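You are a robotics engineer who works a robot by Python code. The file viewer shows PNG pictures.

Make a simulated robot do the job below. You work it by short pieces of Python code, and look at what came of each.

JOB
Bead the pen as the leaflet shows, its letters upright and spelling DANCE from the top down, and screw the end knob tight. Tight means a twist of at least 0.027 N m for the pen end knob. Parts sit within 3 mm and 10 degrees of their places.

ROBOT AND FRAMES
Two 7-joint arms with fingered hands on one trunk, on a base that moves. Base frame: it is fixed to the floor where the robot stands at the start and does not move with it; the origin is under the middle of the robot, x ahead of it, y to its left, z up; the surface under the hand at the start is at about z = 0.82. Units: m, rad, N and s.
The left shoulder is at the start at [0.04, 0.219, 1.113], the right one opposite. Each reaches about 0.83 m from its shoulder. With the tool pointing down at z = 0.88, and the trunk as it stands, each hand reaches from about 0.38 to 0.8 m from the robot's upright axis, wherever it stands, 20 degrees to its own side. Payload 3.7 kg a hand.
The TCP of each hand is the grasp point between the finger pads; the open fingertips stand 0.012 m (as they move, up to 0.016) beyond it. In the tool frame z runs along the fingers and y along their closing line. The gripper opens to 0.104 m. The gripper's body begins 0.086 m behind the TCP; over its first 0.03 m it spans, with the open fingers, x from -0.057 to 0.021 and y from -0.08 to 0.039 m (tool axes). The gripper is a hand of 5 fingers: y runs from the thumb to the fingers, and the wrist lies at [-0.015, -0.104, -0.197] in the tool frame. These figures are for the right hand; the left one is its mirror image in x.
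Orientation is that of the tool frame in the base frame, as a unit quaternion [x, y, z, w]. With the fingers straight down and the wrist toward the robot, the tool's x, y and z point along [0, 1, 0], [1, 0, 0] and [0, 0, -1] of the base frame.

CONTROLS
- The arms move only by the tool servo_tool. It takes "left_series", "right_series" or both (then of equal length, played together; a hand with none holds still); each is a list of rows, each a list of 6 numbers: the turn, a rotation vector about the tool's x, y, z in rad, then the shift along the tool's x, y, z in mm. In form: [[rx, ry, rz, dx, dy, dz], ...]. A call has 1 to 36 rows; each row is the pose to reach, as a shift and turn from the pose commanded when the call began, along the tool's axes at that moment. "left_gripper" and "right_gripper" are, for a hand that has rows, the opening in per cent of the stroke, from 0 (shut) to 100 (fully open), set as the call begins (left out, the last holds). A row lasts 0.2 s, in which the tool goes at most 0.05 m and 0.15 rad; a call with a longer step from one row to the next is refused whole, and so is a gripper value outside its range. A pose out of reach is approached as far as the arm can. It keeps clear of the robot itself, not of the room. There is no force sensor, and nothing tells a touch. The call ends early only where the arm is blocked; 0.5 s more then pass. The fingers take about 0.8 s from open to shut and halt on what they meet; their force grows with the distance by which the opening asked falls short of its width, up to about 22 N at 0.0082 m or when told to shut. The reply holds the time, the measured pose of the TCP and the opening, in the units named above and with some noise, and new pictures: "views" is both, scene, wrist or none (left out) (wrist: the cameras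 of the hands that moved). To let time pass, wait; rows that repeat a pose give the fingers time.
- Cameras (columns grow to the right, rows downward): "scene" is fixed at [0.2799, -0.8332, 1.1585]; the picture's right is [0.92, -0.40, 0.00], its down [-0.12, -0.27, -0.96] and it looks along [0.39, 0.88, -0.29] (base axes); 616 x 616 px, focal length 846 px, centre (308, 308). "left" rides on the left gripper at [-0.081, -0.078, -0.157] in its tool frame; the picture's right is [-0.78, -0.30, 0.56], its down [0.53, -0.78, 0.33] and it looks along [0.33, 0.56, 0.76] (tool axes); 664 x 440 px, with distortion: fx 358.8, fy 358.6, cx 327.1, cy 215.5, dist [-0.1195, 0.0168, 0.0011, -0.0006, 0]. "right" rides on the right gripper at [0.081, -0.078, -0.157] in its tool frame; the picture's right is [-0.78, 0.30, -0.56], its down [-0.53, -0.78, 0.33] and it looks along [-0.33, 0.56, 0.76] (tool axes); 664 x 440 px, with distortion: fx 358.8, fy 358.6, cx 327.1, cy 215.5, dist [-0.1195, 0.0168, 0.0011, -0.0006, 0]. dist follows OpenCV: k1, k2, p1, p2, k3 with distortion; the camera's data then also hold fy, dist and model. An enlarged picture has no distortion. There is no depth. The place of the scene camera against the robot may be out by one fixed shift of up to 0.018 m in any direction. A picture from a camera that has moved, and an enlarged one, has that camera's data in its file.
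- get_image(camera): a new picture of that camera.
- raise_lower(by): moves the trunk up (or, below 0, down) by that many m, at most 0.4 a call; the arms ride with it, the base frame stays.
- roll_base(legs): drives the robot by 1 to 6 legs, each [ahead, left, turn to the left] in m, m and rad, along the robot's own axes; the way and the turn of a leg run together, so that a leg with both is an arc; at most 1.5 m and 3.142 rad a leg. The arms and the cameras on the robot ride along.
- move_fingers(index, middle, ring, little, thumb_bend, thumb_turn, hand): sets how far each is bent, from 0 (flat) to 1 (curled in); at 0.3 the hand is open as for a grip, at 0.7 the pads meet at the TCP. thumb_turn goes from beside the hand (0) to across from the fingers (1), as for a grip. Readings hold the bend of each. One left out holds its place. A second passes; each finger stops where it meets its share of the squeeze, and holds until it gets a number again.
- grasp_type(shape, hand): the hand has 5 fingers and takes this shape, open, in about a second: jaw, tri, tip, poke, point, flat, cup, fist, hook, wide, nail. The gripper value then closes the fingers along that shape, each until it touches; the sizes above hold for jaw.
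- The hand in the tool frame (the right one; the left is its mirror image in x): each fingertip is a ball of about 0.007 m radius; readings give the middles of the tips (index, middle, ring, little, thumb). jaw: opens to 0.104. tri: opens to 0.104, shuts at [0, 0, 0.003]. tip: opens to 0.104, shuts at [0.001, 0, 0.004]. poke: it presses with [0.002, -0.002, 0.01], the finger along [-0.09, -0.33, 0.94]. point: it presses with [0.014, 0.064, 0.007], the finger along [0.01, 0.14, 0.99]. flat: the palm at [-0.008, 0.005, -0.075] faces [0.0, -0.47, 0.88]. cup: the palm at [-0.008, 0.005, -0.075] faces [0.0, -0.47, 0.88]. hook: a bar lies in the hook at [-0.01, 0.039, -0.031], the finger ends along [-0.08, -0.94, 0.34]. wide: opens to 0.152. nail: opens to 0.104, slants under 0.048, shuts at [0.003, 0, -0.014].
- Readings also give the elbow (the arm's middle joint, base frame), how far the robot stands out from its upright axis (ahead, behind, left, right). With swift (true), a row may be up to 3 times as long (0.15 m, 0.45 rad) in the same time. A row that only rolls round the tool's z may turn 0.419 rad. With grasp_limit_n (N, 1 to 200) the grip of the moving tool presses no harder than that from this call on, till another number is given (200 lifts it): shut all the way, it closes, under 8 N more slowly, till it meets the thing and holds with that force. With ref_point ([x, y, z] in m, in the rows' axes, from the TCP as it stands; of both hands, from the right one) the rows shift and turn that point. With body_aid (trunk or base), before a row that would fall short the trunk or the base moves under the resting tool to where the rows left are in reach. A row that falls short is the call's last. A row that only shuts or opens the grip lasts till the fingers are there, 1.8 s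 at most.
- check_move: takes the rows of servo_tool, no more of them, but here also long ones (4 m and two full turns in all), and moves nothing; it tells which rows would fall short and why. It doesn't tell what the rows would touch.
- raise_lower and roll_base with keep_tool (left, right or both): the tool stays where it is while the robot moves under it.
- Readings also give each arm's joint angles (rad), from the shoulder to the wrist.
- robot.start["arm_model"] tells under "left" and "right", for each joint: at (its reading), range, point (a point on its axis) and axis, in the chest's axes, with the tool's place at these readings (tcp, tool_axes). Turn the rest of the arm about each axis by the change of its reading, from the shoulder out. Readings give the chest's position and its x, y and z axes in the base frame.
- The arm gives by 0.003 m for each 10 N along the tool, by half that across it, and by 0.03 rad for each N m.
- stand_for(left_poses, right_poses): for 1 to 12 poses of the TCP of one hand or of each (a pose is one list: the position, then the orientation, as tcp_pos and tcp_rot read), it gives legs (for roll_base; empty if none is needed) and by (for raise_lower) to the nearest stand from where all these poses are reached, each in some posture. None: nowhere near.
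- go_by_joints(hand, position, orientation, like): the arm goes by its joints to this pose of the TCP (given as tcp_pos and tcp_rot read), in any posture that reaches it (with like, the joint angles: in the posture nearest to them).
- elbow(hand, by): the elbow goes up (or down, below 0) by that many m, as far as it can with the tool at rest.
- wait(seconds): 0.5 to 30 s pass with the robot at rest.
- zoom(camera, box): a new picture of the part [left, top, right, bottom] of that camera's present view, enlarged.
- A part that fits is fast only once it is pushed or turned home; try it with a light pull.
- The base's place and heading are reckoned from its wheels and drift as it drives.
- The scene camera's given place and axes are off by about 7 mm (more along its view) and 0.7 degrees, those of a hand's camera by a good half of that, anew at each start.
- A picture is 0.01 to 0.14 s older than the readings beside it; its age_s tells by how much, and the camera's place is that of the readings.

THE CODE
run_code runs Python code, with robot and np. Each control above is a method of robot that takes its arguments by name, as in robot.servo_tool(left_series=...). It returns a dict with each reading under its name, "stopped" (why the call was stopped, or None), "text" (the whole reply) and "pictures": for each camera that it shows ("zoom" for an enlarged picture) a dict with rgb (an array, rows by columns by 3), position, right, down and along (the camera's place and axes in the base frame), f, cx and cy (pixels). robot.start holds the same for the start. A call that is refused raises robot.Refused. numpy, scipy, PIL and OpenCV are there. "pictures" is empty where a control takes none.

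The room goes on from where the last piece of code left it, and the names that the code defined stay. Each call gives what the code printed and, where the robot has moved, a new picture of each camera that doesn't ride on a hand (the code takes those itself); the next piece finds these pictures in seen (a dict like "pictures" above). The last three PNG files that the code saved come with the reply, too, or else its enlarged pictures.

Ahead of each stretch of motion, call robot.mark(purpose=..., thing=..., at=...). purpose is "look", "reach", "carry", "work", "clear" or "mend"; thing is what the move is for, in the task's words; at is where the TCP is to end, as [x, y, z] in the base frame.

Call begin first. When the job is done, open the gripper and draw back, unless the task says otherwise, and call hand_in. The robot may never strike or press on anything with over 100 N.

Request:
begin()

```text
The code runs in /workdir/runs/start0.
time_s: 0.0
left_tcp_pos: [0.4904, 0.1403, 1.1005]
left_tcp_rot: [0.707, 0.707, -0.001, 0.0]
left_width: 0.1035
left_shape: jaw
left_bend: [0.3, 0.3, 0.3, 0.3, 0.3, 0.97]
left_fingertips: [[-0.0061, 0.0578, 0.003], [0.0116, 0.0593, 0.0041], [0.0279, 0.0595, -0.0002], [0.044, 0.0576, -0.0198], [0.0001, -0.0593, 0.0023]]
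left_joint angles: [1.569, 0.585, -0.916, 1.866, 1.108, -1.937, 1.016]
left_elbow: [0.3124, 0.3806, 1.1229]
right_tcp_pos: [0.4798, -0.2636, 1.1006]
right_tcp_rot: [0.707, 0.707, 0.0, 0.0]
right_width: 0.1036
right_shape: jaw
right_bend: [0.3, 0.3, 0.3, 0.3, 0.3, 0.97]
right_fingertips: [[0.0064, 0.058, 0.0024], [-0.0114, 0.0592, 0.0037], [-0.0284, 0.0596, 0.0], [-0.0431, 0.0574, -0.0189], [0.0012, -0.0593, 0.0027]]
right_joint angles: [1.457, 0.895, -0.745, 1.906, -1.948, 1.876, -2.382]
right_elbow: [0.2494, -0.459, 1.1039]
trunk travel left (down, up): [-0.35, 0.121]
robot x, y, heading: [0.0007, -0.0013, -0.001]
stands out: [0.567, 0.373, 0.456, 0.538]
chest position: [0.0029, -0.0007, 1.112]
chest axes: [[1.0, 0.0, -0.0021], [0.0, 1.0, 0.0006], [0.0021, -0.0006, 1.0]]
at 0 s; pictures: scene
```

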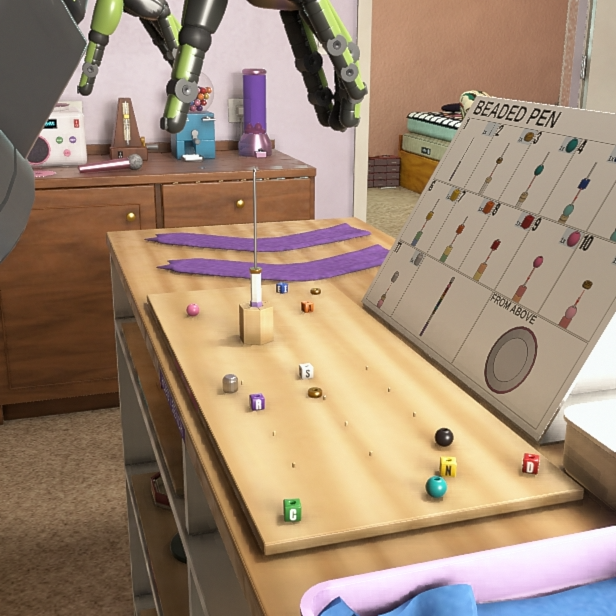

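```python
from PIL import Image
import pickle
print(robot.start.keys())
print(robot.start['arm_model'])
P={}
for c in ['scene','left','right']:
    r=robot.get_image(camera=c)
    p=r['pictures'][c]; P[c]=p
    print(c,{k:v for k,v in p.items() if k!='rgb'})
    Image.fromarray(p['rgb']).save(f'{c}0.png')
```

```text
dict_keys(['stopped', 'text', 'time_s', 'left_tcp_pos', 'left_tcp_rot', 'left_width', 'left_shape', 'left_bend', 'left_fingertips', 'left_joint angles', 'left_elbow', 'right_tcp_pos', 'right_tcp_rot', 'right_width', 'right_shape', 'right_bend', 'right_fingertips', 'right_joint angles', 'right_elbow', 'trunk travel left (down, up)', 'robot x, y, heading', 'stands out', 'chest position', 'chest axes', 'pictures', 'arm_model'])
{'left': {'at': [1.56957, 0.58469, -0.91612, 1.86576, 1.10759, -1.93679, 1.01543], 'range': [[-1.15192, 2.96706], [-0.40143, 2.56563], [-2.56563, 2.56563], [0.03491, 2.51327], [-2.86234, 2.86234], [-2.00713, 2.00713], [-3.00197, 3.00197]], 'point': [[0.0377, 0.1513, 0.0006], [0.0377, 0.2198, 0.0005], [0.117, 0.2723, 0.0006], [0.3109, 0.3816, 0.0129], [0.3459, 0.314, 0.0711], [0.381, 0.1562, 0.1872], [0.4142, 0.1561, 0.1434]], 'axis': [[0.0, -1.0, 0.0006], [-0.0009, 0.0006, 1.0], [-0.8339, -0.5519, -0.0004], [0.3368, -0.5082, -0.7926], [-0.176, 0.793, -0.5832], [-0.677, -0.5276, -0.5131], [-0.6043, 0.0006, 0.7967]], 'slides': [False, False, False, False, False, False, False], 'tcp': [0.486, 0.141, -0.0097], 'tool_axes': [[0.0, 1.0, -0.0008], [1.0, 0.0, 0.0032], [0.0032, -0.0008, -1.0]]}, 'right': {'at': [1.45787, 0.895, -0.74491, 1.90503, -1.94849, 1.87623, -2.38255], 'range': [[-1.15192, 2.96706], [-0.40143, 2.56563], [-2.56563, 2.56563], [0.03491, 2.51327], [-2.86234, 2.86234], [-2.00713, 2.00713], [-3.00197, 3.00197]], 'point': [[0.0377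, -0.15, 0.0008], [0.0377, -0.2185, 0.0008], [0.0968, -0.2927, -0.0057], [0.247, -0.4575, -0.0076], [0.2973, -0.4079, 0.0571], [0.3709, -0.2771, 0.188], [0.4041, -0.2771, 0.1442]], 'axis': [[0.0, -1.0, 0.0006], [-0.1106, -0.0006, -0.9939], [0.6217, -0.7802, -0.0687], [-0.4951, -0.4594, 0.7375], [0.3694, 0.657, 0.6572], [-0.5484, 0.7251, -0.4165], [0.6044, -0.0006, -0.7967]], 'slides': [False, False, False, False, False, False, False], 'tcp': [0.476, -0.2622, -0.0089], 'tool_axes': [[-0.0001, 1.0, -0.0008], [1.0, 0.0001, 0.0032], [0.0032, -0.0008, -1.0]]}}
scene {'position': array([ 0.2799, -0.8332,  1.1585]), 'right': array([ 0.9154, -0.4025,  0.    ]), 'down': array([-0.1171, -0.2663, -0.9568]), 'along': array([ 0.3851,  0.8758, -0.2909]), 'f': 846.2, 'cx': 308.0, 'cy': 308.0, 'age_s': 0.033}
left {'position': array([0.4124, 0.0584, 1.2559]), 'right': array([-0.2966, -0.776 , -0.5567]), 'down': array([-0.7761,  0.5355, -0.333 ]), 'along': array([ 0.5565,  0.3332, -0.7611]), 'f': 358.8, 'cx': 327.1, 'cy': 215.5, 'fy': 358.6, 'dist': array([-0.1195,  0.0168,  0.0011, -0.0006,  0.    ]), 'model': 'radial', 'age_s': 0.043}
right {'position': array([ 0.4028, -0.183 ,  1.2589]), 'right': array([ 0.2962, -0.7759,  0.557 ]), 'down': array([-0.7769, -0.5349, -0.3321]), 'along': array([ 0.5557, -0.3344, -0.7612]), 'f': 358.8, 'cx': 327.1, 'cy': 215.5, 'fy': 358.6, 'dist': array([-0.1195,  0.0168,  0.0011, -0.0006,  0.    ]), 'model': 'radial', 'age_s': 0.044}
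at 0 s; pictures: scene0.png, left0.png, right0.png
```

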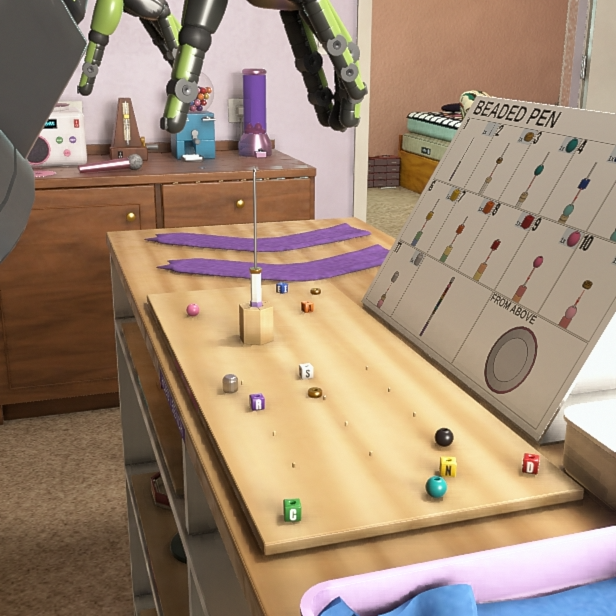

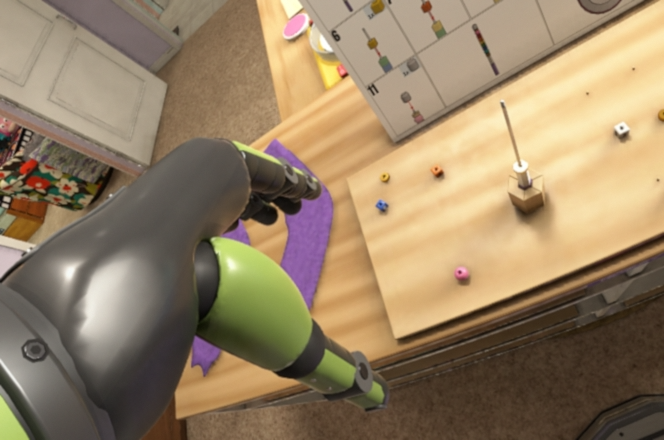

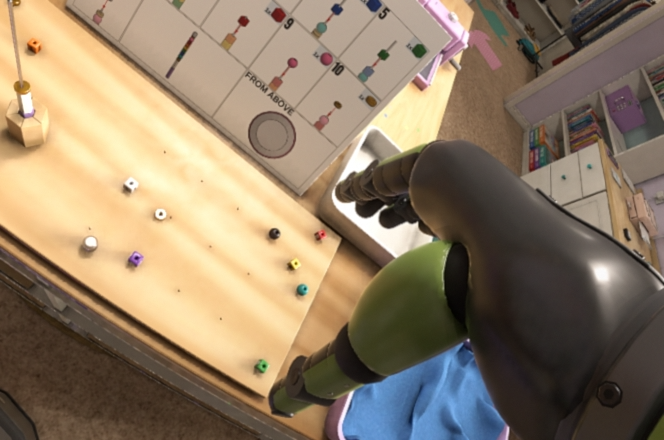

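```python
def zoom(cam,box,name=None):
    r=robot.zoom(camera=cam,box=box)
    p=r['pictures']['zoom']
    if name: Image.fromarray(p['rgb']).save(name)
    return p
z=zoom('scene',[400,90,616,306],'z1.png')
print({k:v for k,v in z.items() if k!='rgb'}, z['rgb'].shape)
z=zoom('scene',[350,180,566,396],'z2.png')
z=zoom('scene',[450,120,616,286],'z3.png')
```

```text
{'position': array([ 0.2799, -0.8332,  1.1585]), 'right': array([ 0.9154, -0.4025,  0.    ]), 'down': array([-0.1171, -0.2663, -0.9568]), 'along': array([ 0.3851,  0.8758, -0.2909]), 'f': 2413.3, 'cx': -262.4, 'cy': 621.7, 'age_s': 0.033} (616, 616, 3)
at 0 s; pictures: z1.png, z2.png, z3.png
```

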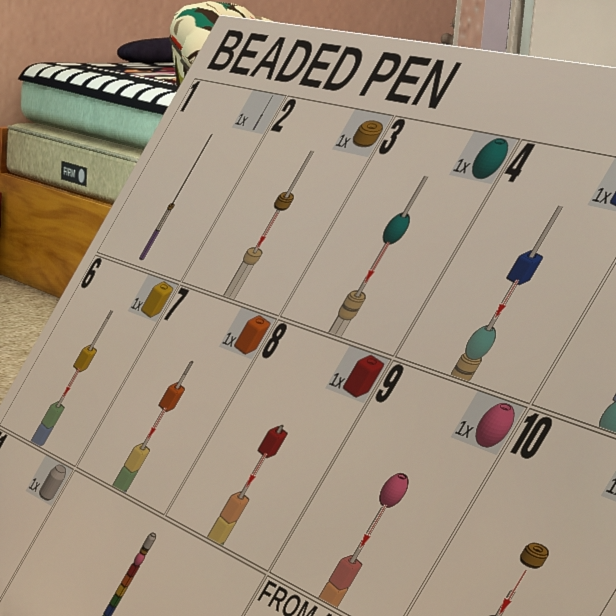

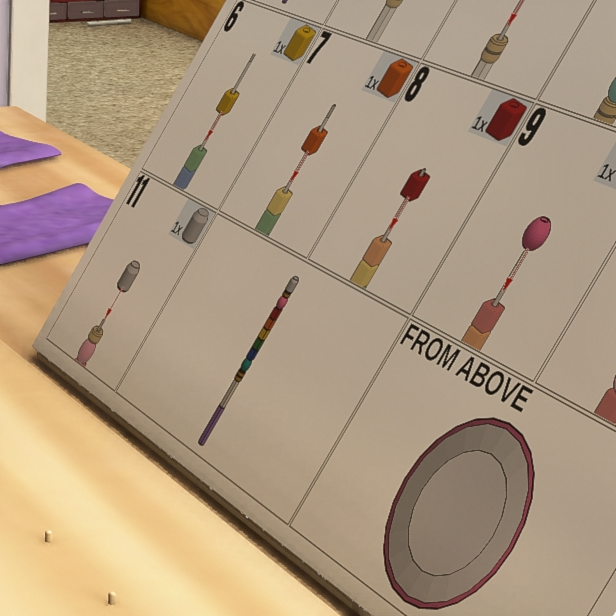

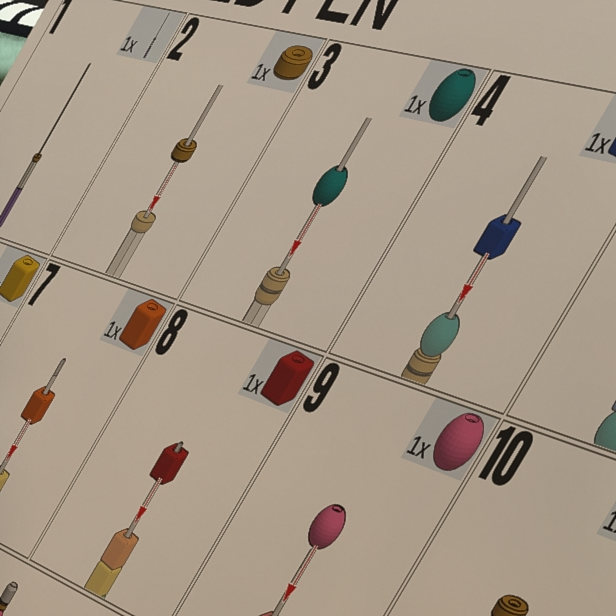

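```python
z=zoom('right',[230,0,460,152],'z1.png')
z=zoom('right',[130,0,300,113],'z2.png')
z=zoom('left',[350,0,560,140],'z3.png')
print({k:v for k,v in z.items() if k!='rgb'}, z['rgb'].shape)
```

```text
{'position': array([0.4124, 0.0584, 1.2559]), 'right': array([-0.2966, -0.776 , -0.5567]), 'down': array([-0.7761,  0.5355, -0.333 ]), 'along': array([ 0.5565,  0.3332, -0.7611]), 'f': 959.7, 'cx': -46.3, 'cy': 643.9, 'age_s': 0.043} (441, 664, 3)
at 0 s; pictures: z1.png, z2.png, z3.png
```

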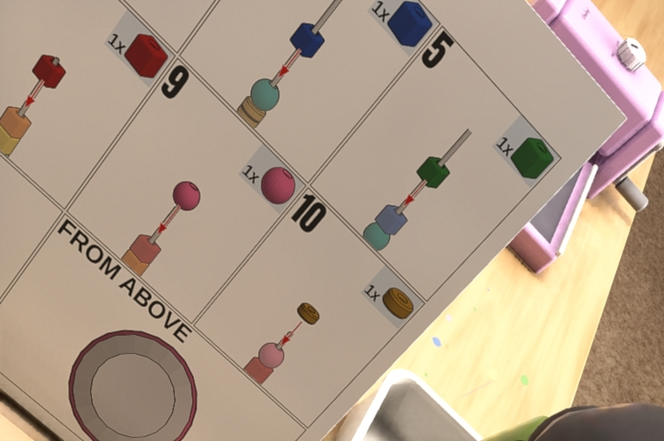

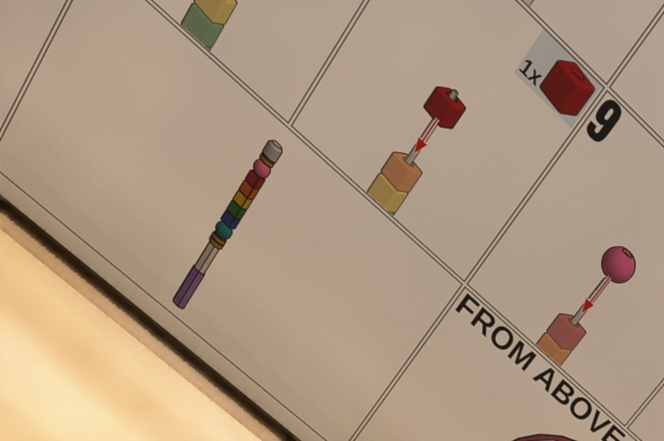

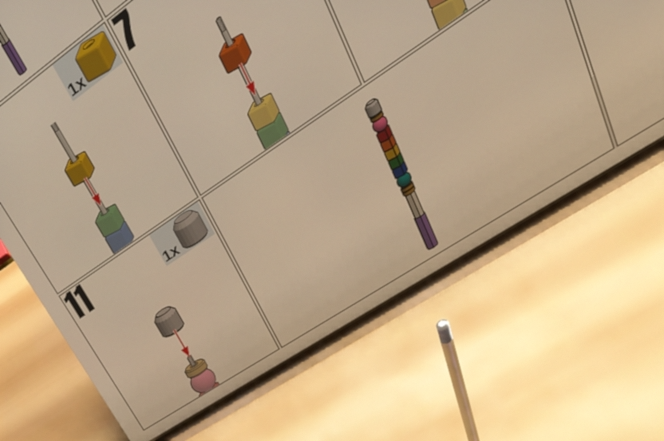

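```python
z=zoom('scene',[170,240,350,420],'z1.png')
z=zoom('scene',[410,405,550,545],'z2.png')
z=zoom('scene',[205,155,305,255],'z3.png')
```

```text
at 0 s; pictures: z1.png, z2.png, z3.png
```

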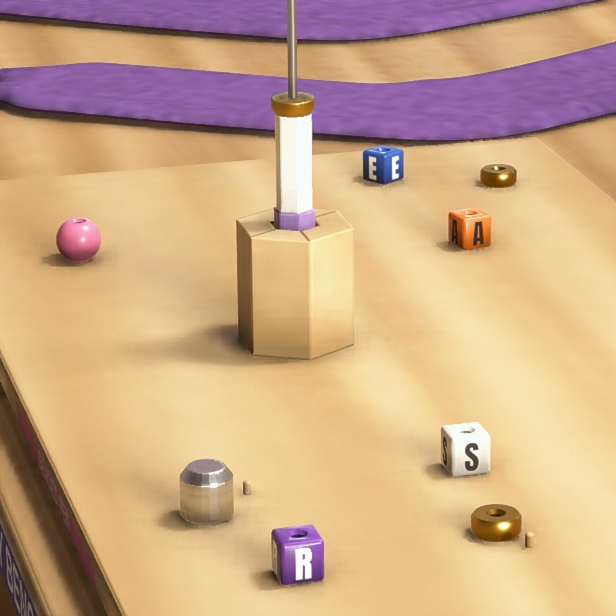

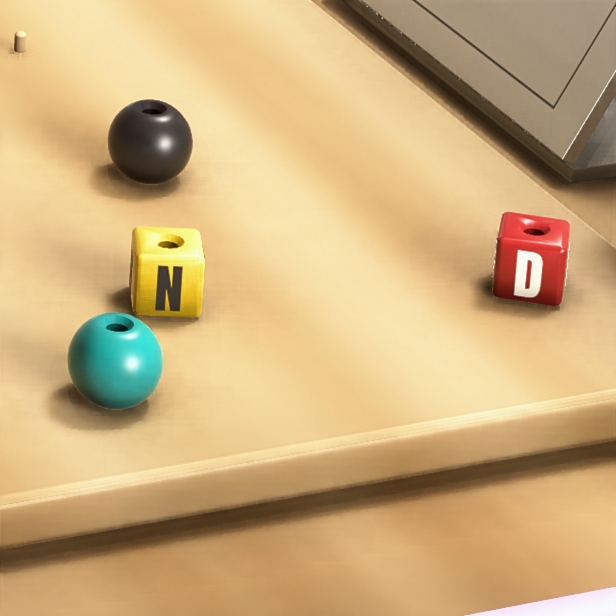

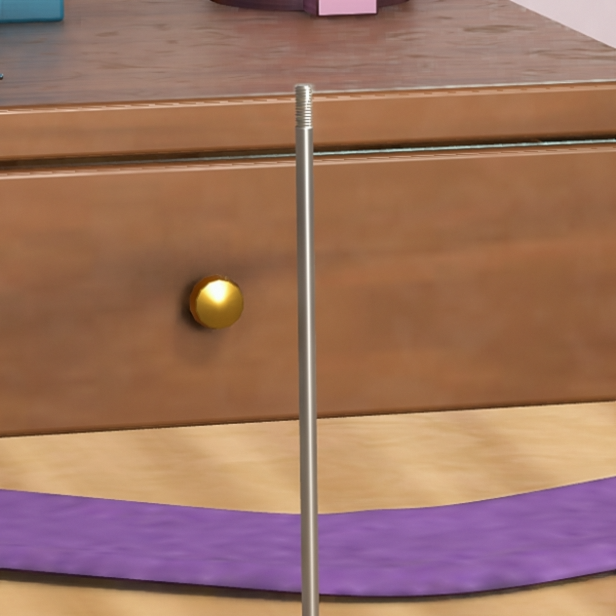

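```python
import cv2
from scipy.spatial.transform import Rotation as Rot
from scipy.optimize import least_squares
def ray(p,u,v):
    if 'dist' in p and p['dist'] is not None:
        K=np.array([[p['f'],0,p['cx']],[0,p['fy'],p['cy']],[0,0,1]])
        x,y=cv2.undistortPoints(np.array([[[u,v]]],float),K,np.array(p['dist']))[0,0]
    else:
        x=(u-p['cx'])/p['f']; y=(v-p['cy'])/p['f']
    d=np.array(p['along'])+x*np.array(p['right'])+y*np.array(p['down'])
    return np.array(p['position']),d/np.linalg.norm(d)
def proj(p,X):
    d=np.array(X)-p['position']
    x=d@p['right']/(d@p['along']); y=d@p['down']/(d@p['along'])
    if 'dist' in p and p['dist'] is not None:
        k1,k2,p1,p2,k3=p['dist']; r2=x*x+y*y
        s=1+k1*r2+k2*r2*r2
        x,y=x*s+2*p1*x*y+p2*(r2+2*x*x), y*s+p1*(r2+2*y*y)+2*p2*x*y
        return np.array([p['f']*x+p['cx'],p['fy']*y+p['cy']])
    return np.array([p['f']*x+p['cx'],p['f']*y+p['cy']])
def tri(rays):
    A=np.zeros((3,3));b=np.zeros(3)
    for o,d in rays:
        M=np.eye(3)-np.outer(d,d);A+=M;b+=M@o
    X=np.linalg.solve(A,b)
    return X,[np.linalg.norm(np.cross(X-o,d)) for o,d in rays]
obs={'pink':{'scene':(193,310),'left':(462,273)},
'E':{'scene':(282,288),'left':(381,206)},
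'A':{'scene':(307,307),'left':(437,172),'right':(34,46)},
'sp2':{'scene':(315.5,291),'left':(385,177)},
'S':{'scene':(306,371),'left':(621,130),'right':(131,185)},
'sp1':{'scene':(315,392.5),'right':(160,214)},
'knob':{'scene':(230,383),'right':(90,243)},
'R':{'scene':(257,402),'right':(136,259)},
'C':{'scene':(292,510),'right':(261,366)},
'teal':{'scene':(436,487),'right':(303,289)},
'N':{'scene':(448,467),'right':(294,264)},
'D':{'scene':(531,464),'right':(320,235)},
'black':{'scene':(444,437),'right':(274,233)},
'tip':{'scene':(254.3,169),'left':(502,102)},
'collar':{'scene':(255.6,269.5),'left':(520,165),'right':(22,88)}}
X0={}
for k,o in obs.items():
    X,e=tri([ray(P[c],*uv) for c,uv in o.items()]); X0[k]=X
    print(k,X.round(4),np.round(e,4))
```

```text
pink [0.538  0.1048 0.8618] [0.0046 0.0046]
E [0.6714 0.1536 0.86  ] [0.0059 0.0059]
A [0.6668 0.0668 0.8557] [0.0091 0.0045 0.0065]
sp2 [0.7092 0.131  0.8571] [0.0059 0.0059]
S [ 0.5844 -0.1208  0.8533] [0.0077 0.0047 0.0051]
sp1 [ 0.5735 -0.1689  0.8537] [0.0055 0.0055]
knob [ 0.5049 -0.1284  0.8602] [0.005 0.005]
R [ 0.5145 -0.1744  0.8572] [0.0051 0.0051]
C [ 0.4741 -0.3525  0.8535] [0.0048 0.0048]
teal [ 0.5821 -0.3677  0.8545] [0.0039 0.0039]
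N [ 0.6075 -0.3434  0.8533] [0.0044 0.0044]
D [ 0.669  -0.3643  0.8525] [0.0045 0.0045]
black [ 0.6309 -0.3003  0.8546] [0.0049 0.0049]
tip [ 5.7800e-01 -8.0000e-04  1.0361e+00] [0.0081 0.0081]
collar [ 0.5763 -0.0026  0.9286] [0.0087 0.004  0.0066]
at 0 s; pictures: none, as the robot has not moved
```

```python
for i in range(4):
    r=robot.get_image(camera='right')
    p=r['pictures']['right']
    print(r.keys() if i==0 else '', p['position'],p['along'])
print(r['text'])
def zoom_at(cam,X=None,uv=None,k=6,pic=None):
    W,H=(616,616) if cam=='scene' else (664,440)
    if uv is None:
        pic=pic or robot.get_image(camera=cam)['pictures'][cam]
        uv=proj(pic,X)
    w,h=W/k,H/k
    l=min(max(uv[0]-w/2,0),W-w); t=min(max(uv[1]-h/2,0),H-h)
    return zoom(cam,[int(round(l)),int(round(t)),int(round(l+w)),int(round(t+h))])
Z={}
for k,o in obs.items():
    for c,uv in o.items():
        Z[k,c]=zoom_at(c,uv=uv)
def crop(p,uv,s=80,up=2,grid=True,label=''):
    u0=int(round(uv[0]))-s; v0=int(round(uv[1]))-s
    im=cv2.copyMakeBorder(p['rgb'],400,400,400,400,cv2.BORDER_CONSTANT)[v0+400:v0+400+2*s,u0+400:u0+400+2*s]
    im=cv2.resize(im,None,fx=up,fy=up,interpolation=cv2.INTER_CUBIC)
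    cv2.putText(im,f'{label} {u0},{v0}',(2,12),cv2.FONT_HERSHEY_SIMPLEX,0.45,(0,0,255),1)
    return im
def montage(ims,n,name):
    while len(ims)%n: ims=ims+[np.zeros_like(ims[0])]
    M=np.vstack([np.hstack(ims[i:i+n]) for i in range(0,len(ims),n)])
    Image.fromarray(M).save(name)
for c in ['scene','left','right']:
    ims=[]
    for k,o in obs.items():
        if c in o:
            o_,d_=ray(P[c],*o[c]); uv=proj(Z[k,c],o_+d_)
            ims.append(crop(Z[k,c],uv,s=64,up=2,label=k))
    montage(ims,4,f'm_{c}.png')
```

```text
dict_keys(['stopped', 'text', 'taken', 'pictures']) [ 0.4028 -0.183   1.2589] [ 0.5557 -0.3344 -0.7612]
 [ 0.4028 -0.183   1.2589] [ 0.5557 -0.3344 -0.7612]
 [ 0.4028 -0.183   1.2589] [ 0.5557 -0.3344 -0.7612]
 [ 0.4028 -0.183   1.2589] [ 0.5557 -0.3344 -0.7612]
taken
at 0 s; pictures: m_scene.png, m_left.png, m_right.png
```

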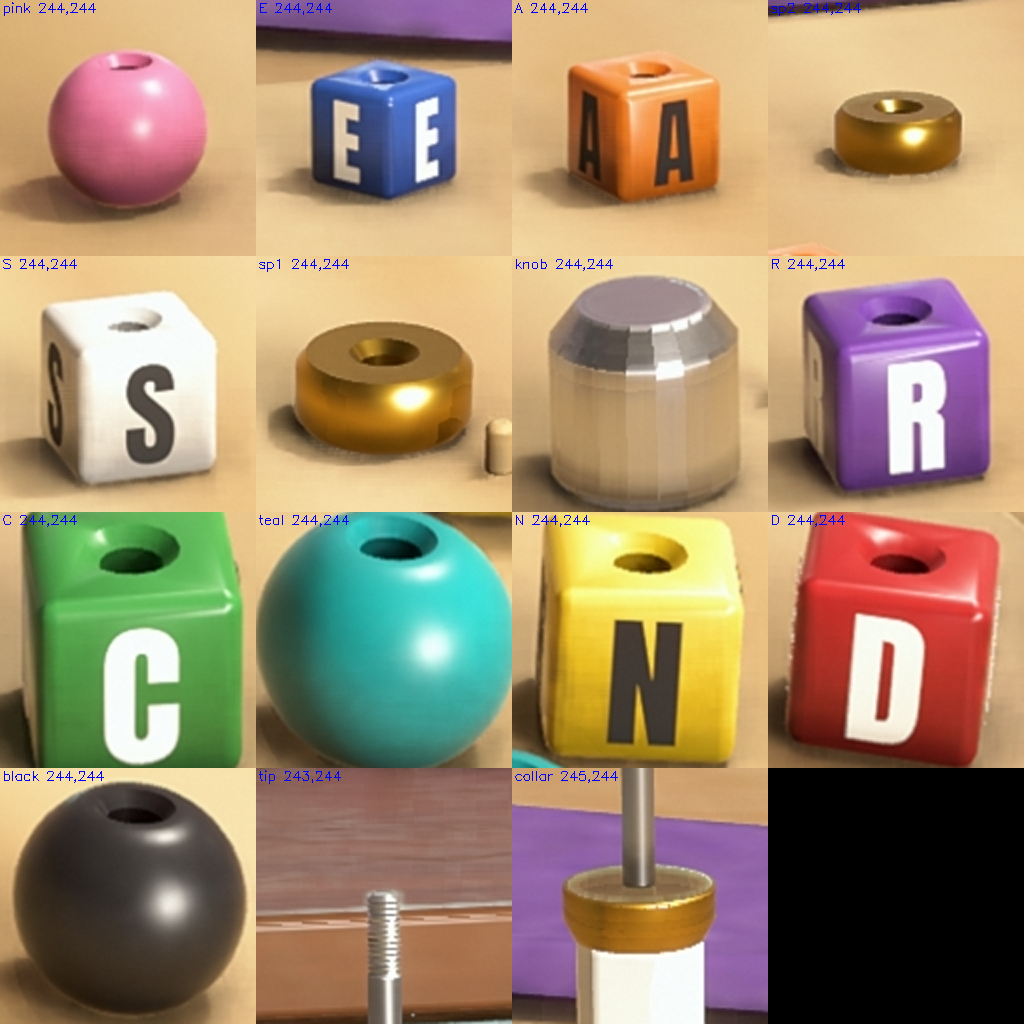

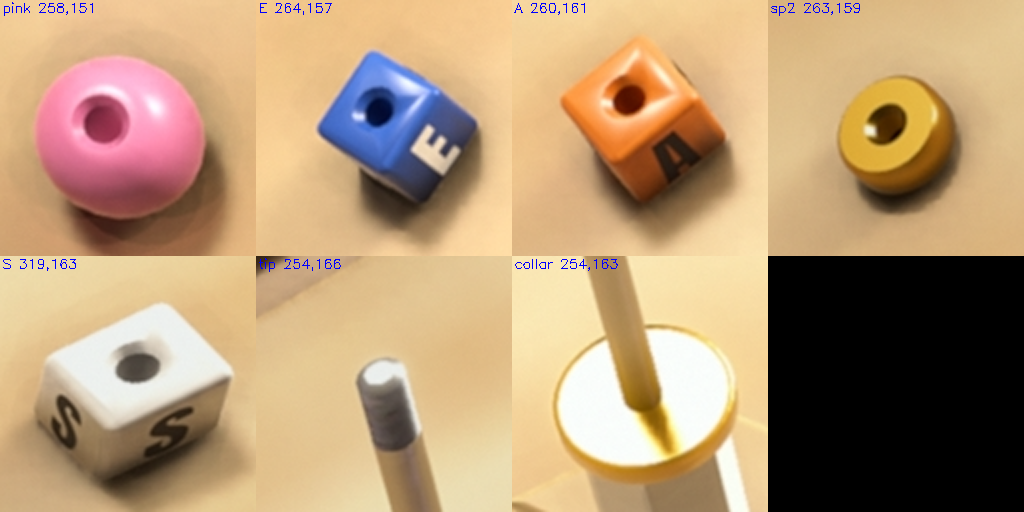

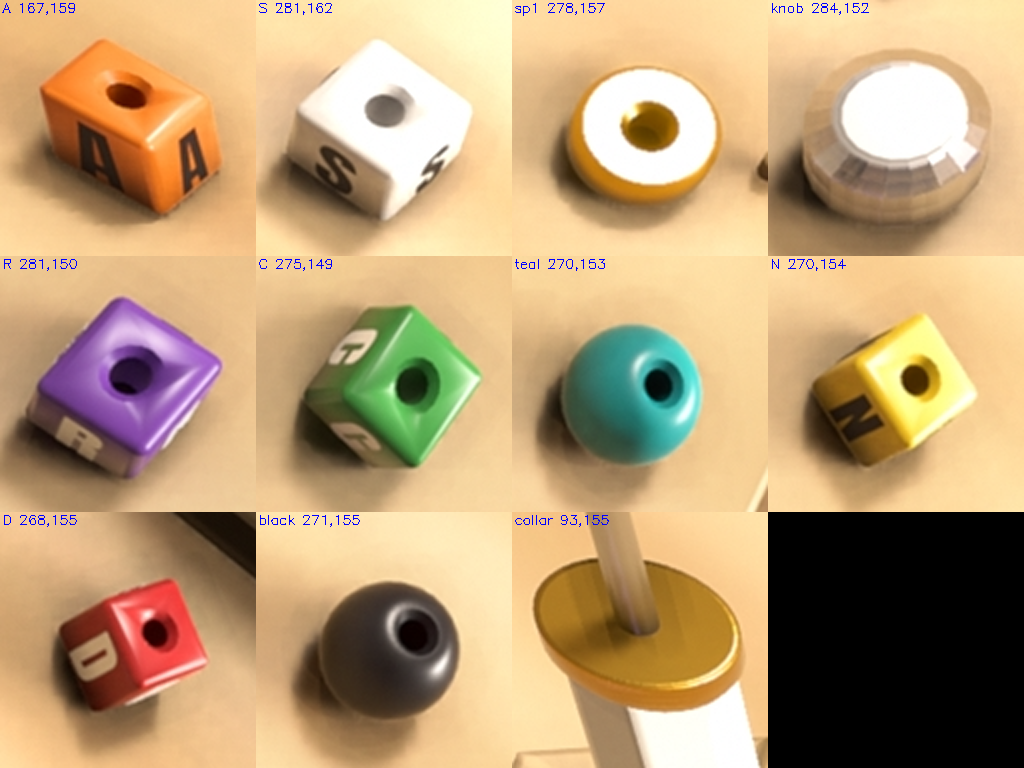

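```python
S0=robot.start
def tips_base(r,h):
    R=Rot.from_quat(r[h+'_tcp_rot']).as_matrix()
    return np.array(r[h+'_tcp_pos'])+np.array(r[h+'_fingertips'])@R.T
ims=[]
ZT={}
for h in ['left','right']:
    T=tips_base(S0,h)
    for i in [0,4]:
        for c in ['scene',h]:
            z=zoom_at(c,X=T[i],pic=P[c],k=5); ZT[h,i,c]=z
            uv=proj(z,T[i]); 
            zz=dict(z); zz['rgb']=z['rgb'].copy()
            rad=z['f']*0.007/((T[i]-z['position'])@z['along'])
            cv2.circle(zz['rgb'],tuple(int(round(a)) for a in uv),int(rad),(255,0,0),1)
            ims.append(crop(zz,uv,s=150,up=1,label=f'{h}{i}{c}'))
            print(h,i,c,uv.round(1),rad)
montage(ims,4,'m.png')
```

```text
left 0 scene [307.2 307.9] 30.636186604326063
left 0 left [333.  221.6] 56.12598262016869
left 4 scene [307.8 308.3] 31.695391523495296
left 4 left [325.4 209.9] 70.47150659236374
right 0 scene [309.4 308.2] 47.74678194479565
right 0 right [331.1 223.7] 56.00143178138761
right 4 scene [307.7 307.7] 51.89264544109483
right 4 right [337.1 210.9] 69.85006019550096
at 0 s; pictures: m.png
```

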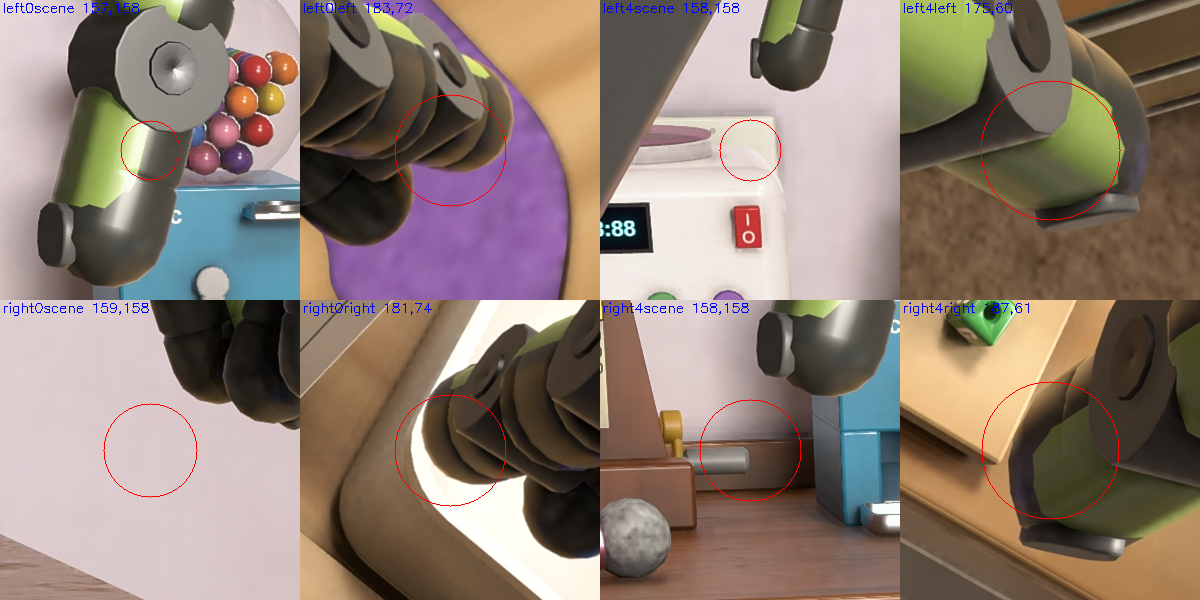

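```python
ann={'scene':{'pink':(128,61),'E':(129,76),'A':(133,70),'sp2':(129,106),'S':(135,63),'sp1':(128,96),'knob':(132,44),'R':(130,55),'C':(137,38),'teal':(137,26),'N':(138,41),'D':(138,41),'black':(138,35),'tip':(128,125),'collar':(127,116)},
'left':{'pink':(99,118),'E':(120,107),'A':(114,96),'sp2':(117,124),'S':(141,105),'tip':(125,117),'collar':(132,143)},
'right':{'A':(127,90),'S':(132,105),'sp1':(138,126),'knob':(137,111),'R':(135,114),'C':(161,127),'teal':(150,128),'N':(153,123),'D':(159,118),'black':(161,121),'collar':(132,112)}}
def meta(p): return {k:v for k,v in p.items() if k!='rgb'}
OBS=[]  # (name, cam, picmeta, uv, sigma_px, stationid)
for c in ann:
    for k,(a,b) in ann[c].items():
        o_,d_=ray(P[c],*obs[k][c]); uv=proj(Z[k,c],o_+d_)
        u0=int(round(uv[0]))-64; v0=int(round(uv[1]))-64
        OBS.append((k,c,meta(Z[k,c]),np.array([u0+a/2,v0+b/2]),1.0,c+'0'))
KN={}  # known points (base) : (X, sigma)
KN['lth0']=(tips_base(S0,'left')[4],0.001); KN['rth0']=(tips_base(S0,'right')[4],0.001)
OBS.append(('lth0','scene',meta(ZT['left',4,'scene']),np.array([353,218.]),2,'scene0'))
OBS.append(('rth0','scene',meta(ZT['right',4,'scene']),np.array([393,203.]),3,'scene0'))
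OBS.append(('lth0','left',meta(ZT['left',4,'left']),np.array([175+172,60+152.]),12,'left0'))
OBS.append(('rth0','right',meta(ZT['right',4,'right']),np.array([187+177,61+172.]),12,'right0'))
CAL={'scene':np.zeros(6),'left':np.zeros(6),'right':np.zeros(6)}
def corr(p,c,extra=None,cal=None):
    e=(cal or CAL)[c]
    if extra is not None: e=e+extra
    R=np.array([p['right'],p['down'],p['along']]).T
    U,_,Vt=np.linalg.svd(R); R=U@Vt
    q=dict(p); q['position']=np.array(p['position'])+R@e[:3]
    R2=R@Rot.from_rotvec(e[3:]).as_matrix()
    q['right'],q['down'],q['along']=R2.T
    return q
XW={k:v.copy() for k,v in X0.items()}
def bundle(verbose=True):
    global CAL,XW,STA
    names=sorted({o[0] for o in OBS}); st=sorted({o[5] for o in OBS if o[1]!='scene'})
    for n in names:
        if n not in XW: XW[n]=KN[n][0].copy() if n in KN else tri([ray(corr(o[2],o[1]),*o[3]) for o in OBS if o[0]==n])[0]
    x0=np.concatenate([CAL['scene'],CAL['left'],CAL['right']]+[XW[n] for n in names]+[np.zeros(6)]*len(st))
    def un(x):
        cal={'scene':x[:6],'left':x[6:12],'right':x[12:18]}
        X={n:x[18+3*i:21+3*i] for i,n in enumerate(names)}
        o=18+3*len(names)
        return cal,X,{s:x[o+6*i:o+6*i+6] for i,s in enumerate(st)}
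    def res(x):
        cal,X,S=un(x); r=[]
        for n,c,p,uv,sg,s in OBS:
            r+=list((proj(corr(p,c,S.get(s),cal),X[n])-uv)/sg)
        r+=list(cal['scene']/np.array([.009,.009,.011,.009,.009,.009]))
        for c in ['left','right']: r+=list(cal[c]/np.array([.003,.003,.004,.005,.005,.005]))
        for s in st: r+=list(S[s]/np.array([.0005]*3+[.0015]*3))
        for n,(K,sg) in KN.items():
            if n in X: r+=list((X[n]-K)/sg)
        for grp in [['E','A','S','R','C','N','D'],['pink','teal','black'],['sp1','sp2']]:
            zs=np.array([X[n][2] for n in grp]); r+=list((zs-zs.mean())/0.0002)
        r+=list((X['tip']-X['collar'])[:2]/0.002)
        return np.array(r)
    s=least_squares(res,x0,x_scale=0.001)
    CAL,X,STA=un(s.x); XW.update(X)
    cov=np.linalg.inv(s.jac.T@s.jac); sd=np.sqrt(np.diag(cov))
    if verbose:
        print('cost',2*s.cost,'n',len(s.fun)-len(x0))
        for c in CAL: print(c,(CAL[c]*1000).round(1))
        for i,n in enumerate(names): print(n,X[n].round(4),(sd[18+3*i:21+3*i]*1000).round(1))
        rr=s.fun[:2*len(OBS)].reshape(-1,2)
        for o,e in zip(OBS,rr):
            if np.abs(e).max()>2: print('big',o[0],o[5],e.round(1))
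bundle()
```

```text
cost 33.986754335511236 n 43
scene [-12.7   5.1  -2.8 -14.2   4.4  -5.6]
left [ -2.    0.7   1.3 -10.5   4.5  -1.7]
right [-2.2  0.7  2.7 -1.6 -6.5  4.5]
A [0.6686 0.0732 0.8454] [1.7 1.6 1.8]
C [ 0.4696 -0.3521  0.8454] [1.1 1.8 1.7]
D [ 0.6666 -0.3628  0.8454] [1.8 2.  1.7]
E [0.6707 0.1601 0.8455] [1.8 1.9 1.8]
N [ 0.6044 -0.3417  0.8455] [1.5 1.9 1.7]
R [ 0.5118 -0.1695  0.8453] [1.  1.2 1.7]
S [ 0.5829 -0.1188  0.8453] [1.2 1.2 1.7]
black [ 0.6281 -0.2988  0.8476] [1.5 1.7 1.7]
collar [0.5755 0.0024 0.9153] [1.2 1.2 1.4]
knob [ 0.5024 -0.1225  0.8485] [1.  1.1 1.7]
lth0 [0.4311 0.1403 1.0982] [0.9 1.  0.7]
pink [0.5353 0.1116 0.8475] [1.2 1.6 1.7]
rth0 [ 0.4207 -0.2626  1.0983] [0.8 0.9 0.7]
sp1 [ 0.5715 -0.1647  0.8394] [1.2 1.2 1.8]
sp2 [0.7096 0.1388 0.8395] [2.  1.9 1.8]
teal [ 0.5782 -0.366   0.8475] [1.4 2.  1.7]
tip [0.5754 0.002  1.0234] [1.1 1.2 0.9]
big lth0 left0 [-0.6 -2.2]
at 0 s; pictures: none, as the robot has not moved
```

```python
def onz(p,uv,z):
    o,d=ray(p,*uv); return o+d*(z-o[2])/d[2]
def cz(p,c,s=None): return corr(p,c,STA.get(s) if s else None)
def topview(p,C,half=0.012,n=240,yaw=0):
    # rectified view of horizontal plane through C: picture up = +x, left = +y
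    g=(np.arange(n)-(n-1)/2)*2*half/n
    A,B=np.meshgrid(g,g)
    pts=np.stack([C[0]-B,C[1]-A,np.full_like(A,C[2])],-1)-p['position']
    w=pts@p['along']; u=(pts@p['right'])/w*p['f']+p['cx']; v=(pts@p['down'])/w*p['f']+p['cy']
    return cv2.remap(p['rgb'],u.astype('f4'),v.astype('f4'),cv2.INTER_CUBIC)
ims=[]
for k,c in [('E','left'),('A','left'),('C','right'),('N','right'),('D','right'),('A','right')]:
    im=topview(cz(Z[k,c],c,c+'0'),XW[k],n=300); cv2.putText(im,k,(2,12),0,0.5,(0,0,255),1); ims.append(im)
montage(ims,3,'m.png')
sc=corr(P['scene'],'scene')
print('leaflet bottom corners',tri([ray(sc,363,303),ray(corr(P['left'],'left'),394,141)]),tri([ray(sc,540,437),ray(corr(P['right'],'right'),301,194)]))
print('leaflet top left', ray(sc,478,97))
print('board corners',[onz(sc,uv,0.8334).round(3) for uv in [(148,296),(266,546),(583,492),(353,283)]])
z=zoom_at('scene',uv=(256,305),k=6); Image.fromarray(z['rgb']).save('z1.png'); Zpen=z
z=zoom_at('left',uv=(524,180),k=6); Image.fromarray(z['rgb']).save('z2.png'); ZpenL=z
```

```text
leaflet bottom corners (array([0.7624484 , 0.10241205, 0.82553479]), [np.float64(0.001486411564444739), np.float64(0.0014864115644445848)]) (array([ 0.71570068, -0.31325425,  0.83022759]), [np.float64(4.7349057875914534e-05), np.float64(4.734905787574107e-05)])
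leaflet top left (array([ 0.26659462, -0.83194361,  1.15443399]), array([ 0.57180318,  0.81801014, -0.06245424]))
board corners [array([0.504, 0.213, 0.833]), array([ 0.44 , -0.377,  0.833]), array([ 0.682, -0.405,  0.833]), array([0.778, 0.165, 0.833])]
at 0 s; pictures: m.png, z1.png, z2.png
```

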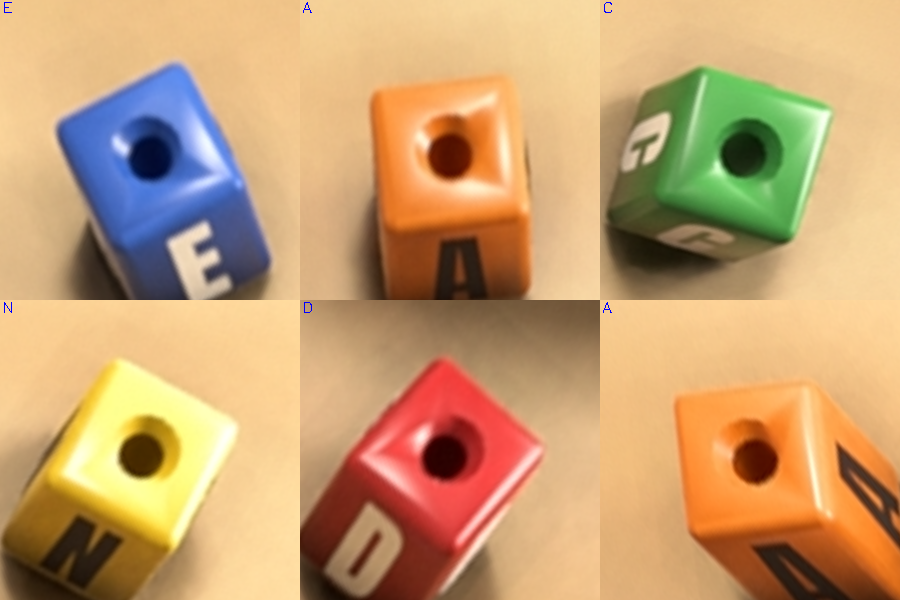

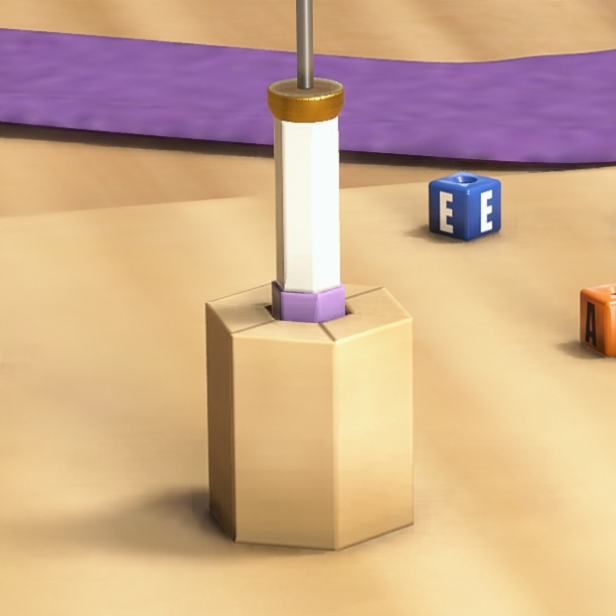

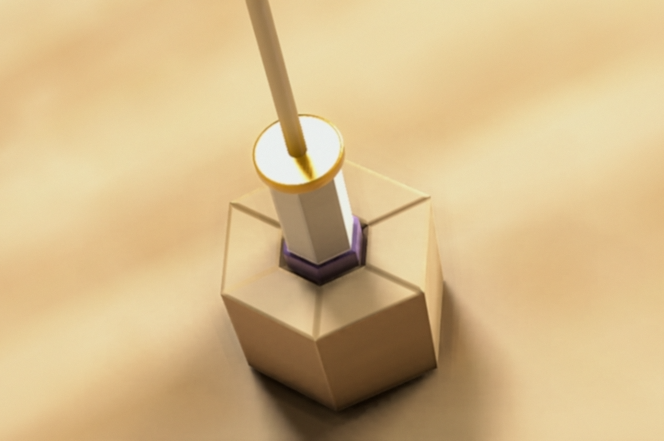

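```python
YAW={'E':28,'A':7,'C':-17,'N':-29,'D':-41}
a=cz(Zpen,'scene'); b=cz(ZpenL,'left','left0')
for us,ul in [((233,333),(423,292)),((334,341),(431,197)),((206,303),(316,340))]:
    X,e=tri([ray(a,*us),ray(b,*ul)]); print(X.round(4),np.round(e,4))
V=[onz(b,uv,0.8734) for uv in [(222,293),(316,340),(423,292),(431,197),(230,203)]]
for i in range(3): d=V[i+1]-V[i]; print(np.degrees(np.arctan2(d[1],d[0])),np.linalg.norm(d))
print('tub',tri([ray(sc,566,410),ray(corr(P['right'],'right'),325,200)]))

def Rdown(yaw,tx=0,ty=0):
    R0=np.array([[0,1,0],[1,0,0],[0,0,-1.]]).T
    return Rot.from_euler('z',yaw,degrees=True)*Rot.from_matrix(R0)*Rot.from_rotvec(np.radians([tx,ty,0]))
CMD={h:[np.array(S0[h+'_tcp_pos'],float),Rdown(0)] for h in ['left','right']}
LAST=S0
from scipy.interpolate import CubicSpline, PchipInterpolator
def rows_from(h,poses):
    p0,R0=CMD[h]
    return [list(map(float,np.r_[(R0.inv()*R).as_rotvec(),R0.inv().apply(np.array(p)-p0)*1000])) for p,R in poses]
def path(h,wps,v=0.04,w=0.12,n=None,start=None,ease=True):
    """smooth path through waypoints [(pos,Rot)], <=v m and <=w rad a row"""
    p0,R0=start or CMD[h]
    pts=np.array([np.r_[p0,0,0,0]]+[np.r_[p,(R*R0.inv()).as_rotvec()] for p,R in wps])
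    d=np.diff(pts,axis=0); seg=np.maximum(np.maximum(np.linalg.norm(d[:,:3],axis=1)/v,np.linalg.norm(d[:,3:],axis=1)/w),1e-3)
    seg2=seg if len(seg)==1 else np.maximum(seg,1.5)
    s=np.r_[0,np.cumsum(seg2)]
    f=PchipInterpolator(s,pts,axis=0) if len(seg)>1 else (lambda t: pts[0]+np.outer(t/s[-1],d[0]))
    N=n or max(1,int(np.ceil(s[-1])))
    while True:
        t=np.arange(1,N+1)/N
        if ease and N>3: t=0.5*t+0.5*(1-np.cos(np.pi*t))/2
        q=f(t*s[-1]); dq=np.diff(np.vstack([pts[0],q]),axis=0)
        if np.linalg.norm(dq[:,:3],axis=1).max()<=min(0.049,v*1.2) and np.linalg.norm(dq[:,3:],axis=1).max()<=min(0.147,w*1.2): break
        N+=1
    return [(x[:3],Rot.from_rotvec(x[3:])*R0) for x in q]
def show(r,hs=('left','right')):
    for h in hs:
        R=Rot.from_quat(r[h+'_tcp_rot'])
        print(h,'pos',r[h+'_tcp_pos'],'err mm',((np.array(r[h+'_tcp_pos'])-CMD[h][0])*1000).round(1),'rot err deg',np.degrees((R*CMD[h][1].inv()).as_rotvec()).round(2),'w',r[h+'_width'],'q',r[h+'_joint angles'])
    print('t',r['time_s'],'stopped',r['stopped'])
def play(left=None,right=None,**kw):
    global LAST
    n=max(len(left or []),len(right or []))
    a={}
    for h,ps in [('left',left),('right',right)]:
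        if ps:
            ps=ps+[ps[-1]]*(n-len(ps)); a[h+'_series']=rows_from(h,ps)
    r=robot.servo_tool(**a,**kw); LAST=r
    for h,ps in [('left',left),('right',right)]:
        if ps: CMD[h]=[np.array(ps[-1][0],float),ps[-1][1]]
    show(r,[h for h,ps in [('left',left),('right',right)] if ps])
    if r['stopped']: print(r['text'])
    return r
def check(h,poses):
    r=robot.check_move(**{h+'_series':rows_from(h,poses)}); print(h,r['text'])
T=XW['tip']
def at(k,dz): return XW[k]+[0,0,dz]
check('right',[(at('sp1',.04),Rdown(0)),(at('sp1',0),Rdown(0)),(at('sp1',.2),Rdown(0))])
check('left',[(at('E',.1),Rdown(28)),(at('E',0),Rdown(28)),(at('A',.1),Rdown(7)),(at('A',0),Rdown(7)),(at('sp2',.1),Rdown(0)),(at('sp2',0),Rdown(0)),(at('pink',0),Rdown(0)),(at('tip',0.02),Rdown(-6)),(at('tip',0.02),Rdown(-36))])
check('right',[(at('teal',0),Rdown(0)),(at('C',0),Rdown(-17)),(at('N',0),Rdown(-29)),(at('D',0),Rdown(-41)),(at('D',0),Rdown(49))])
```

```text
[ 0.5581 -0.0054  0.8734] [0.0001 0.0001]
[ 0.5732 -0.0168  0.8735] [0.0001 0.0001]
[0.5599 0.0138 0.8733] [0.0001 0.0001]
-156.18721347925683 0.01937486526364279
-96.06498311257043 0.019253665391745025
-36.72414492431596 0.01919422969525358
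tub (array([ 0.71089398, -0.34152096,  0.86518563]), [np.float64(0.004486965636242293), np.float64(0.004486965636242362)])
right every row is in reach
right fingertips at the last pose, as now bent (base frame): [[0.629, -0.158, 1.037], [0.63, -0.175, 1.036], [0.63, -0.192, 1.04], [0.628, -0.207, 1.059], [0.512, -0.164, 1.038]]
left every row is in reach
left fingertips at the last pose, as now bent (base frame): [[0.618, -0.037, 1.041], [0.629, -0.024, 1.04], [0.639, -0.011, 1.044], [0.646, 0.003, 1.063], [0.527, 0.037, 1.042]]
right right hand would fall short: row 5 (row 5: joint 7 at its end (1 is at the shoulder); short by 0.0 m and 0.75 rad; no clear posture reaches the last pose from here; it does with the base 0.1 m ahead and 0.0 to the left; it does with the tool turned by [0.035, -0.524, 0.0] rad about the base axes; with body_aid the robot looks for a place from which the rows are in reach)
right fingertips at the last pose, as now bent (base frame): [[0.7, -0.314, 0.843], [0.713, -0.325, 0.842], [0.726, -0.336, 0.846], [0.736, -0.347, 0.865], [0.628, -0.407, 0.844]]
at 0 s; pictures: scene
```

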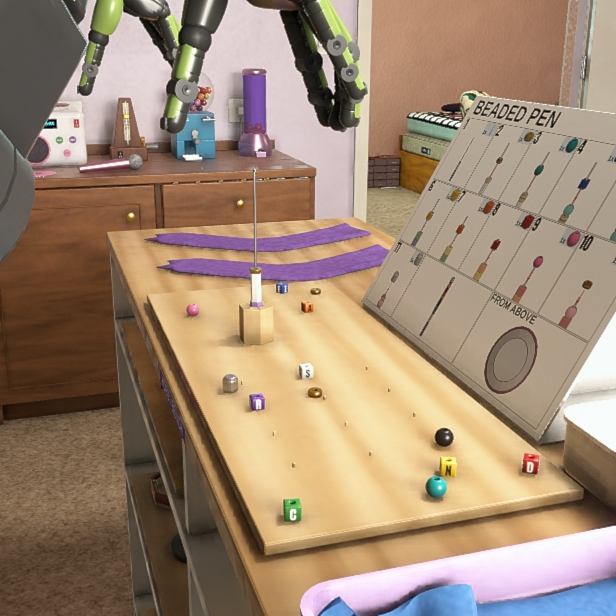

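```python
def chk(h,poses):
    r=robot.check_move(**{h+'_series':rows_from(h,poses)}); print(h,r['text'].split('\n')[0][:330]); return r
r=chk('right',[(at('tip',0.02),Rdown(-6)),(at('tip',-0.06),Rdown(-6))]); print(r.keys())
chk('right',[(at('tip',0.01),Rdown(a)) for a in range(0,130,10)])
chk('right',[(at('tip',0.01),Rdown(-a)) for a in range(0,130,10)])
chk('left',[(at('tip',0.01),Rdown(a)) for a in range(0,130,10)])
chk('left',[(at('tip',0.01),Rdown(-a)) for a in range(0,150,10)])
```

```text
right every row is in reach
dict_keys(['stopped', 'text', 'every row is in reach', 'right fingertips at the last pose, as now bent (base frame)', 'pictures'])
right right hand would fall short: row 7, 8, 9, 10, 11, 12, 13 (row 7: joint 7 at its end (1 is at the shoulder); short by 0.0 m and 0.209 rad; no clear posture reaches the last pose from here; it does with the base 0.1 m ahead and 0.0 to the left; it does with the tool turned by [0.262, -0.454, 0.0] rad about the base axes; with body
right right hand would fall short: row 10, 11, 12, 13 (row 10: joint 2, 6 at its end (1 is at the shoulder); short by 0.001 m and 0.157 rad; no clear posture reaches the last pose from here; it does with the base 0.141 m ahead and 0.141 to the left; it does with the tool turned by [0.14, -0.506, 0.0] rad about the base axes; with body
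left left hand would fall short: row 10, 11, 12, 13 (row 10: joint 2, 6 at its end (1 is at the shoulder); short by 0.003 m and 0.14 rad; no clear posture reaches the last pose from here; it does with the base 0.2 m ahead and 0.0 to the left; it does with the tool turned by [-0.14, -0.506, 0.0] rad about the base axes; with body_aid 
left left hand would fall short: row 13, 14, 15 (row 13: the arm is stretched; short by 0.002 m and 0.122 rad; no clear posture reaches the last pose from here; it does with the base 0.1 m ahead and 0.0 to the left; it does with the tool turned by [-0.052, -0.524, 0.0] rad about the base axes; with body_aid the robot looks for a plac
at 0 s; pictures: scene
```

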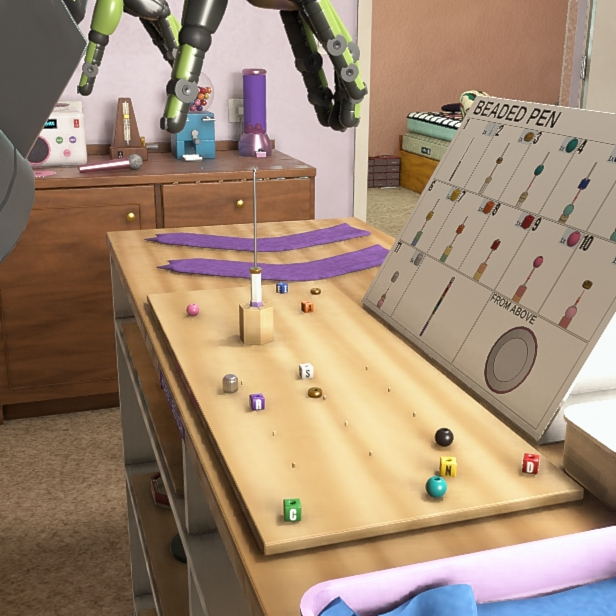

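```python
ZB=0.8334
print([onz(sc,uv,ZB+.002).round(3)[:2] for uv in [(241.5,383),(324.5,398),(366,368),(389,390),(414,414),(346,424),(274,434),(370,453),(293,465)]])
robot.mark(purpose='reach',thing='first gold spacer bead',at=[0.5715,-0.1647,0.85])
r=robot.grasp_type(shape='nail',hand='right'); print(r['text'])
r=robot.grasp_type(shape='tip',hand='left'); print(r['left_fingertips'],r['left_bend'],r['left_width']); LAST=r
```

```text
[array([ 0.517, -0.113]), array([ 0.576, -0.177]), array([ 0.646, -0.126]), array([ 0.64 , -0.184]), array([ 0.634, -0.24 ]), array([ 0.569, -0.235]), array([ 0.505, -0.228]), array([ 0.563, -0.291]), array([ 0.498, -0.285])]
time_s: 0.9
left_tcp_pos: [0.4906, 0.14, 1.1006]
left_tcp_rot: [0.707, 0.707, -0.001, -0.001]
left_width: 0.1035
left_shape: jaw
left_bend: [0.3, 0.3, 0.3, 0.3, 0.3, 0.97]
left_fingertips: [[-0.0061, 0.0578, 0.003], [0.0116, 0.0593, 0.0041], [0.0279, 0.0595, -0.0002], [0.044, 0.0576, -0.0198], [0.0001, -0.0593, 0.0023]]
left_joint angles: [1.571, 0.583, -0.916, 1.864, 1.108, -1.937, 1.014]
left_elbow: [0.3131, 0.3798, 1.1261]
right_tcp_pos: [0.48, -0.2638, 1.1004]
right_tcp_rot: [0.707, 0.707, 0.0, 0.0]
right_width: 0.1034
right_shape: nail
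right_bend: [0.31, 0.9, 0.92, 0.92, 0.3, 0.97]
right_fingertips: [[-0.0002, 0.0585, 0.0033], [-0.0092, -0.0034, -0.043], [-0.0247, -0.0072, -0.0501], [-0.0359, -0.0095, -0.0563], [0.0012, -0.0593, 0.0027]]
right_joint angles: [1.457, 0.895, -0.745, 1.904, -1.948, 1.876, -2.382]
right_elbow: [0.2494, -0.459, 1.1039]
trunk travel left (down, up): [-0.35, 0.121]
robot x, y, heading: [0.0007, -0.0013, -0.001]
stands out: [0.567, 0.373, 0.455, 0.538]
chest position: [0.0029, -0.0007, 1.112]
chest axes: [[1.0, 0.0, -0.0021], [0.0, 1.0, 0.0006], [0.0021, -0.0006, 1.0]]
[[0.0001, 0.0583, 0.0029], [0.009, -0.0025, -0.043], [0.0248, -0.0069, -0.0494], [0.0367, -0.0087, -0.0561], [0.0001, -0.0593, 0.0023]] [0.31, 0.9, 0.92, 0.92, 0.3, 0.97] 0.1035
at 2 s; pictures: scene
```

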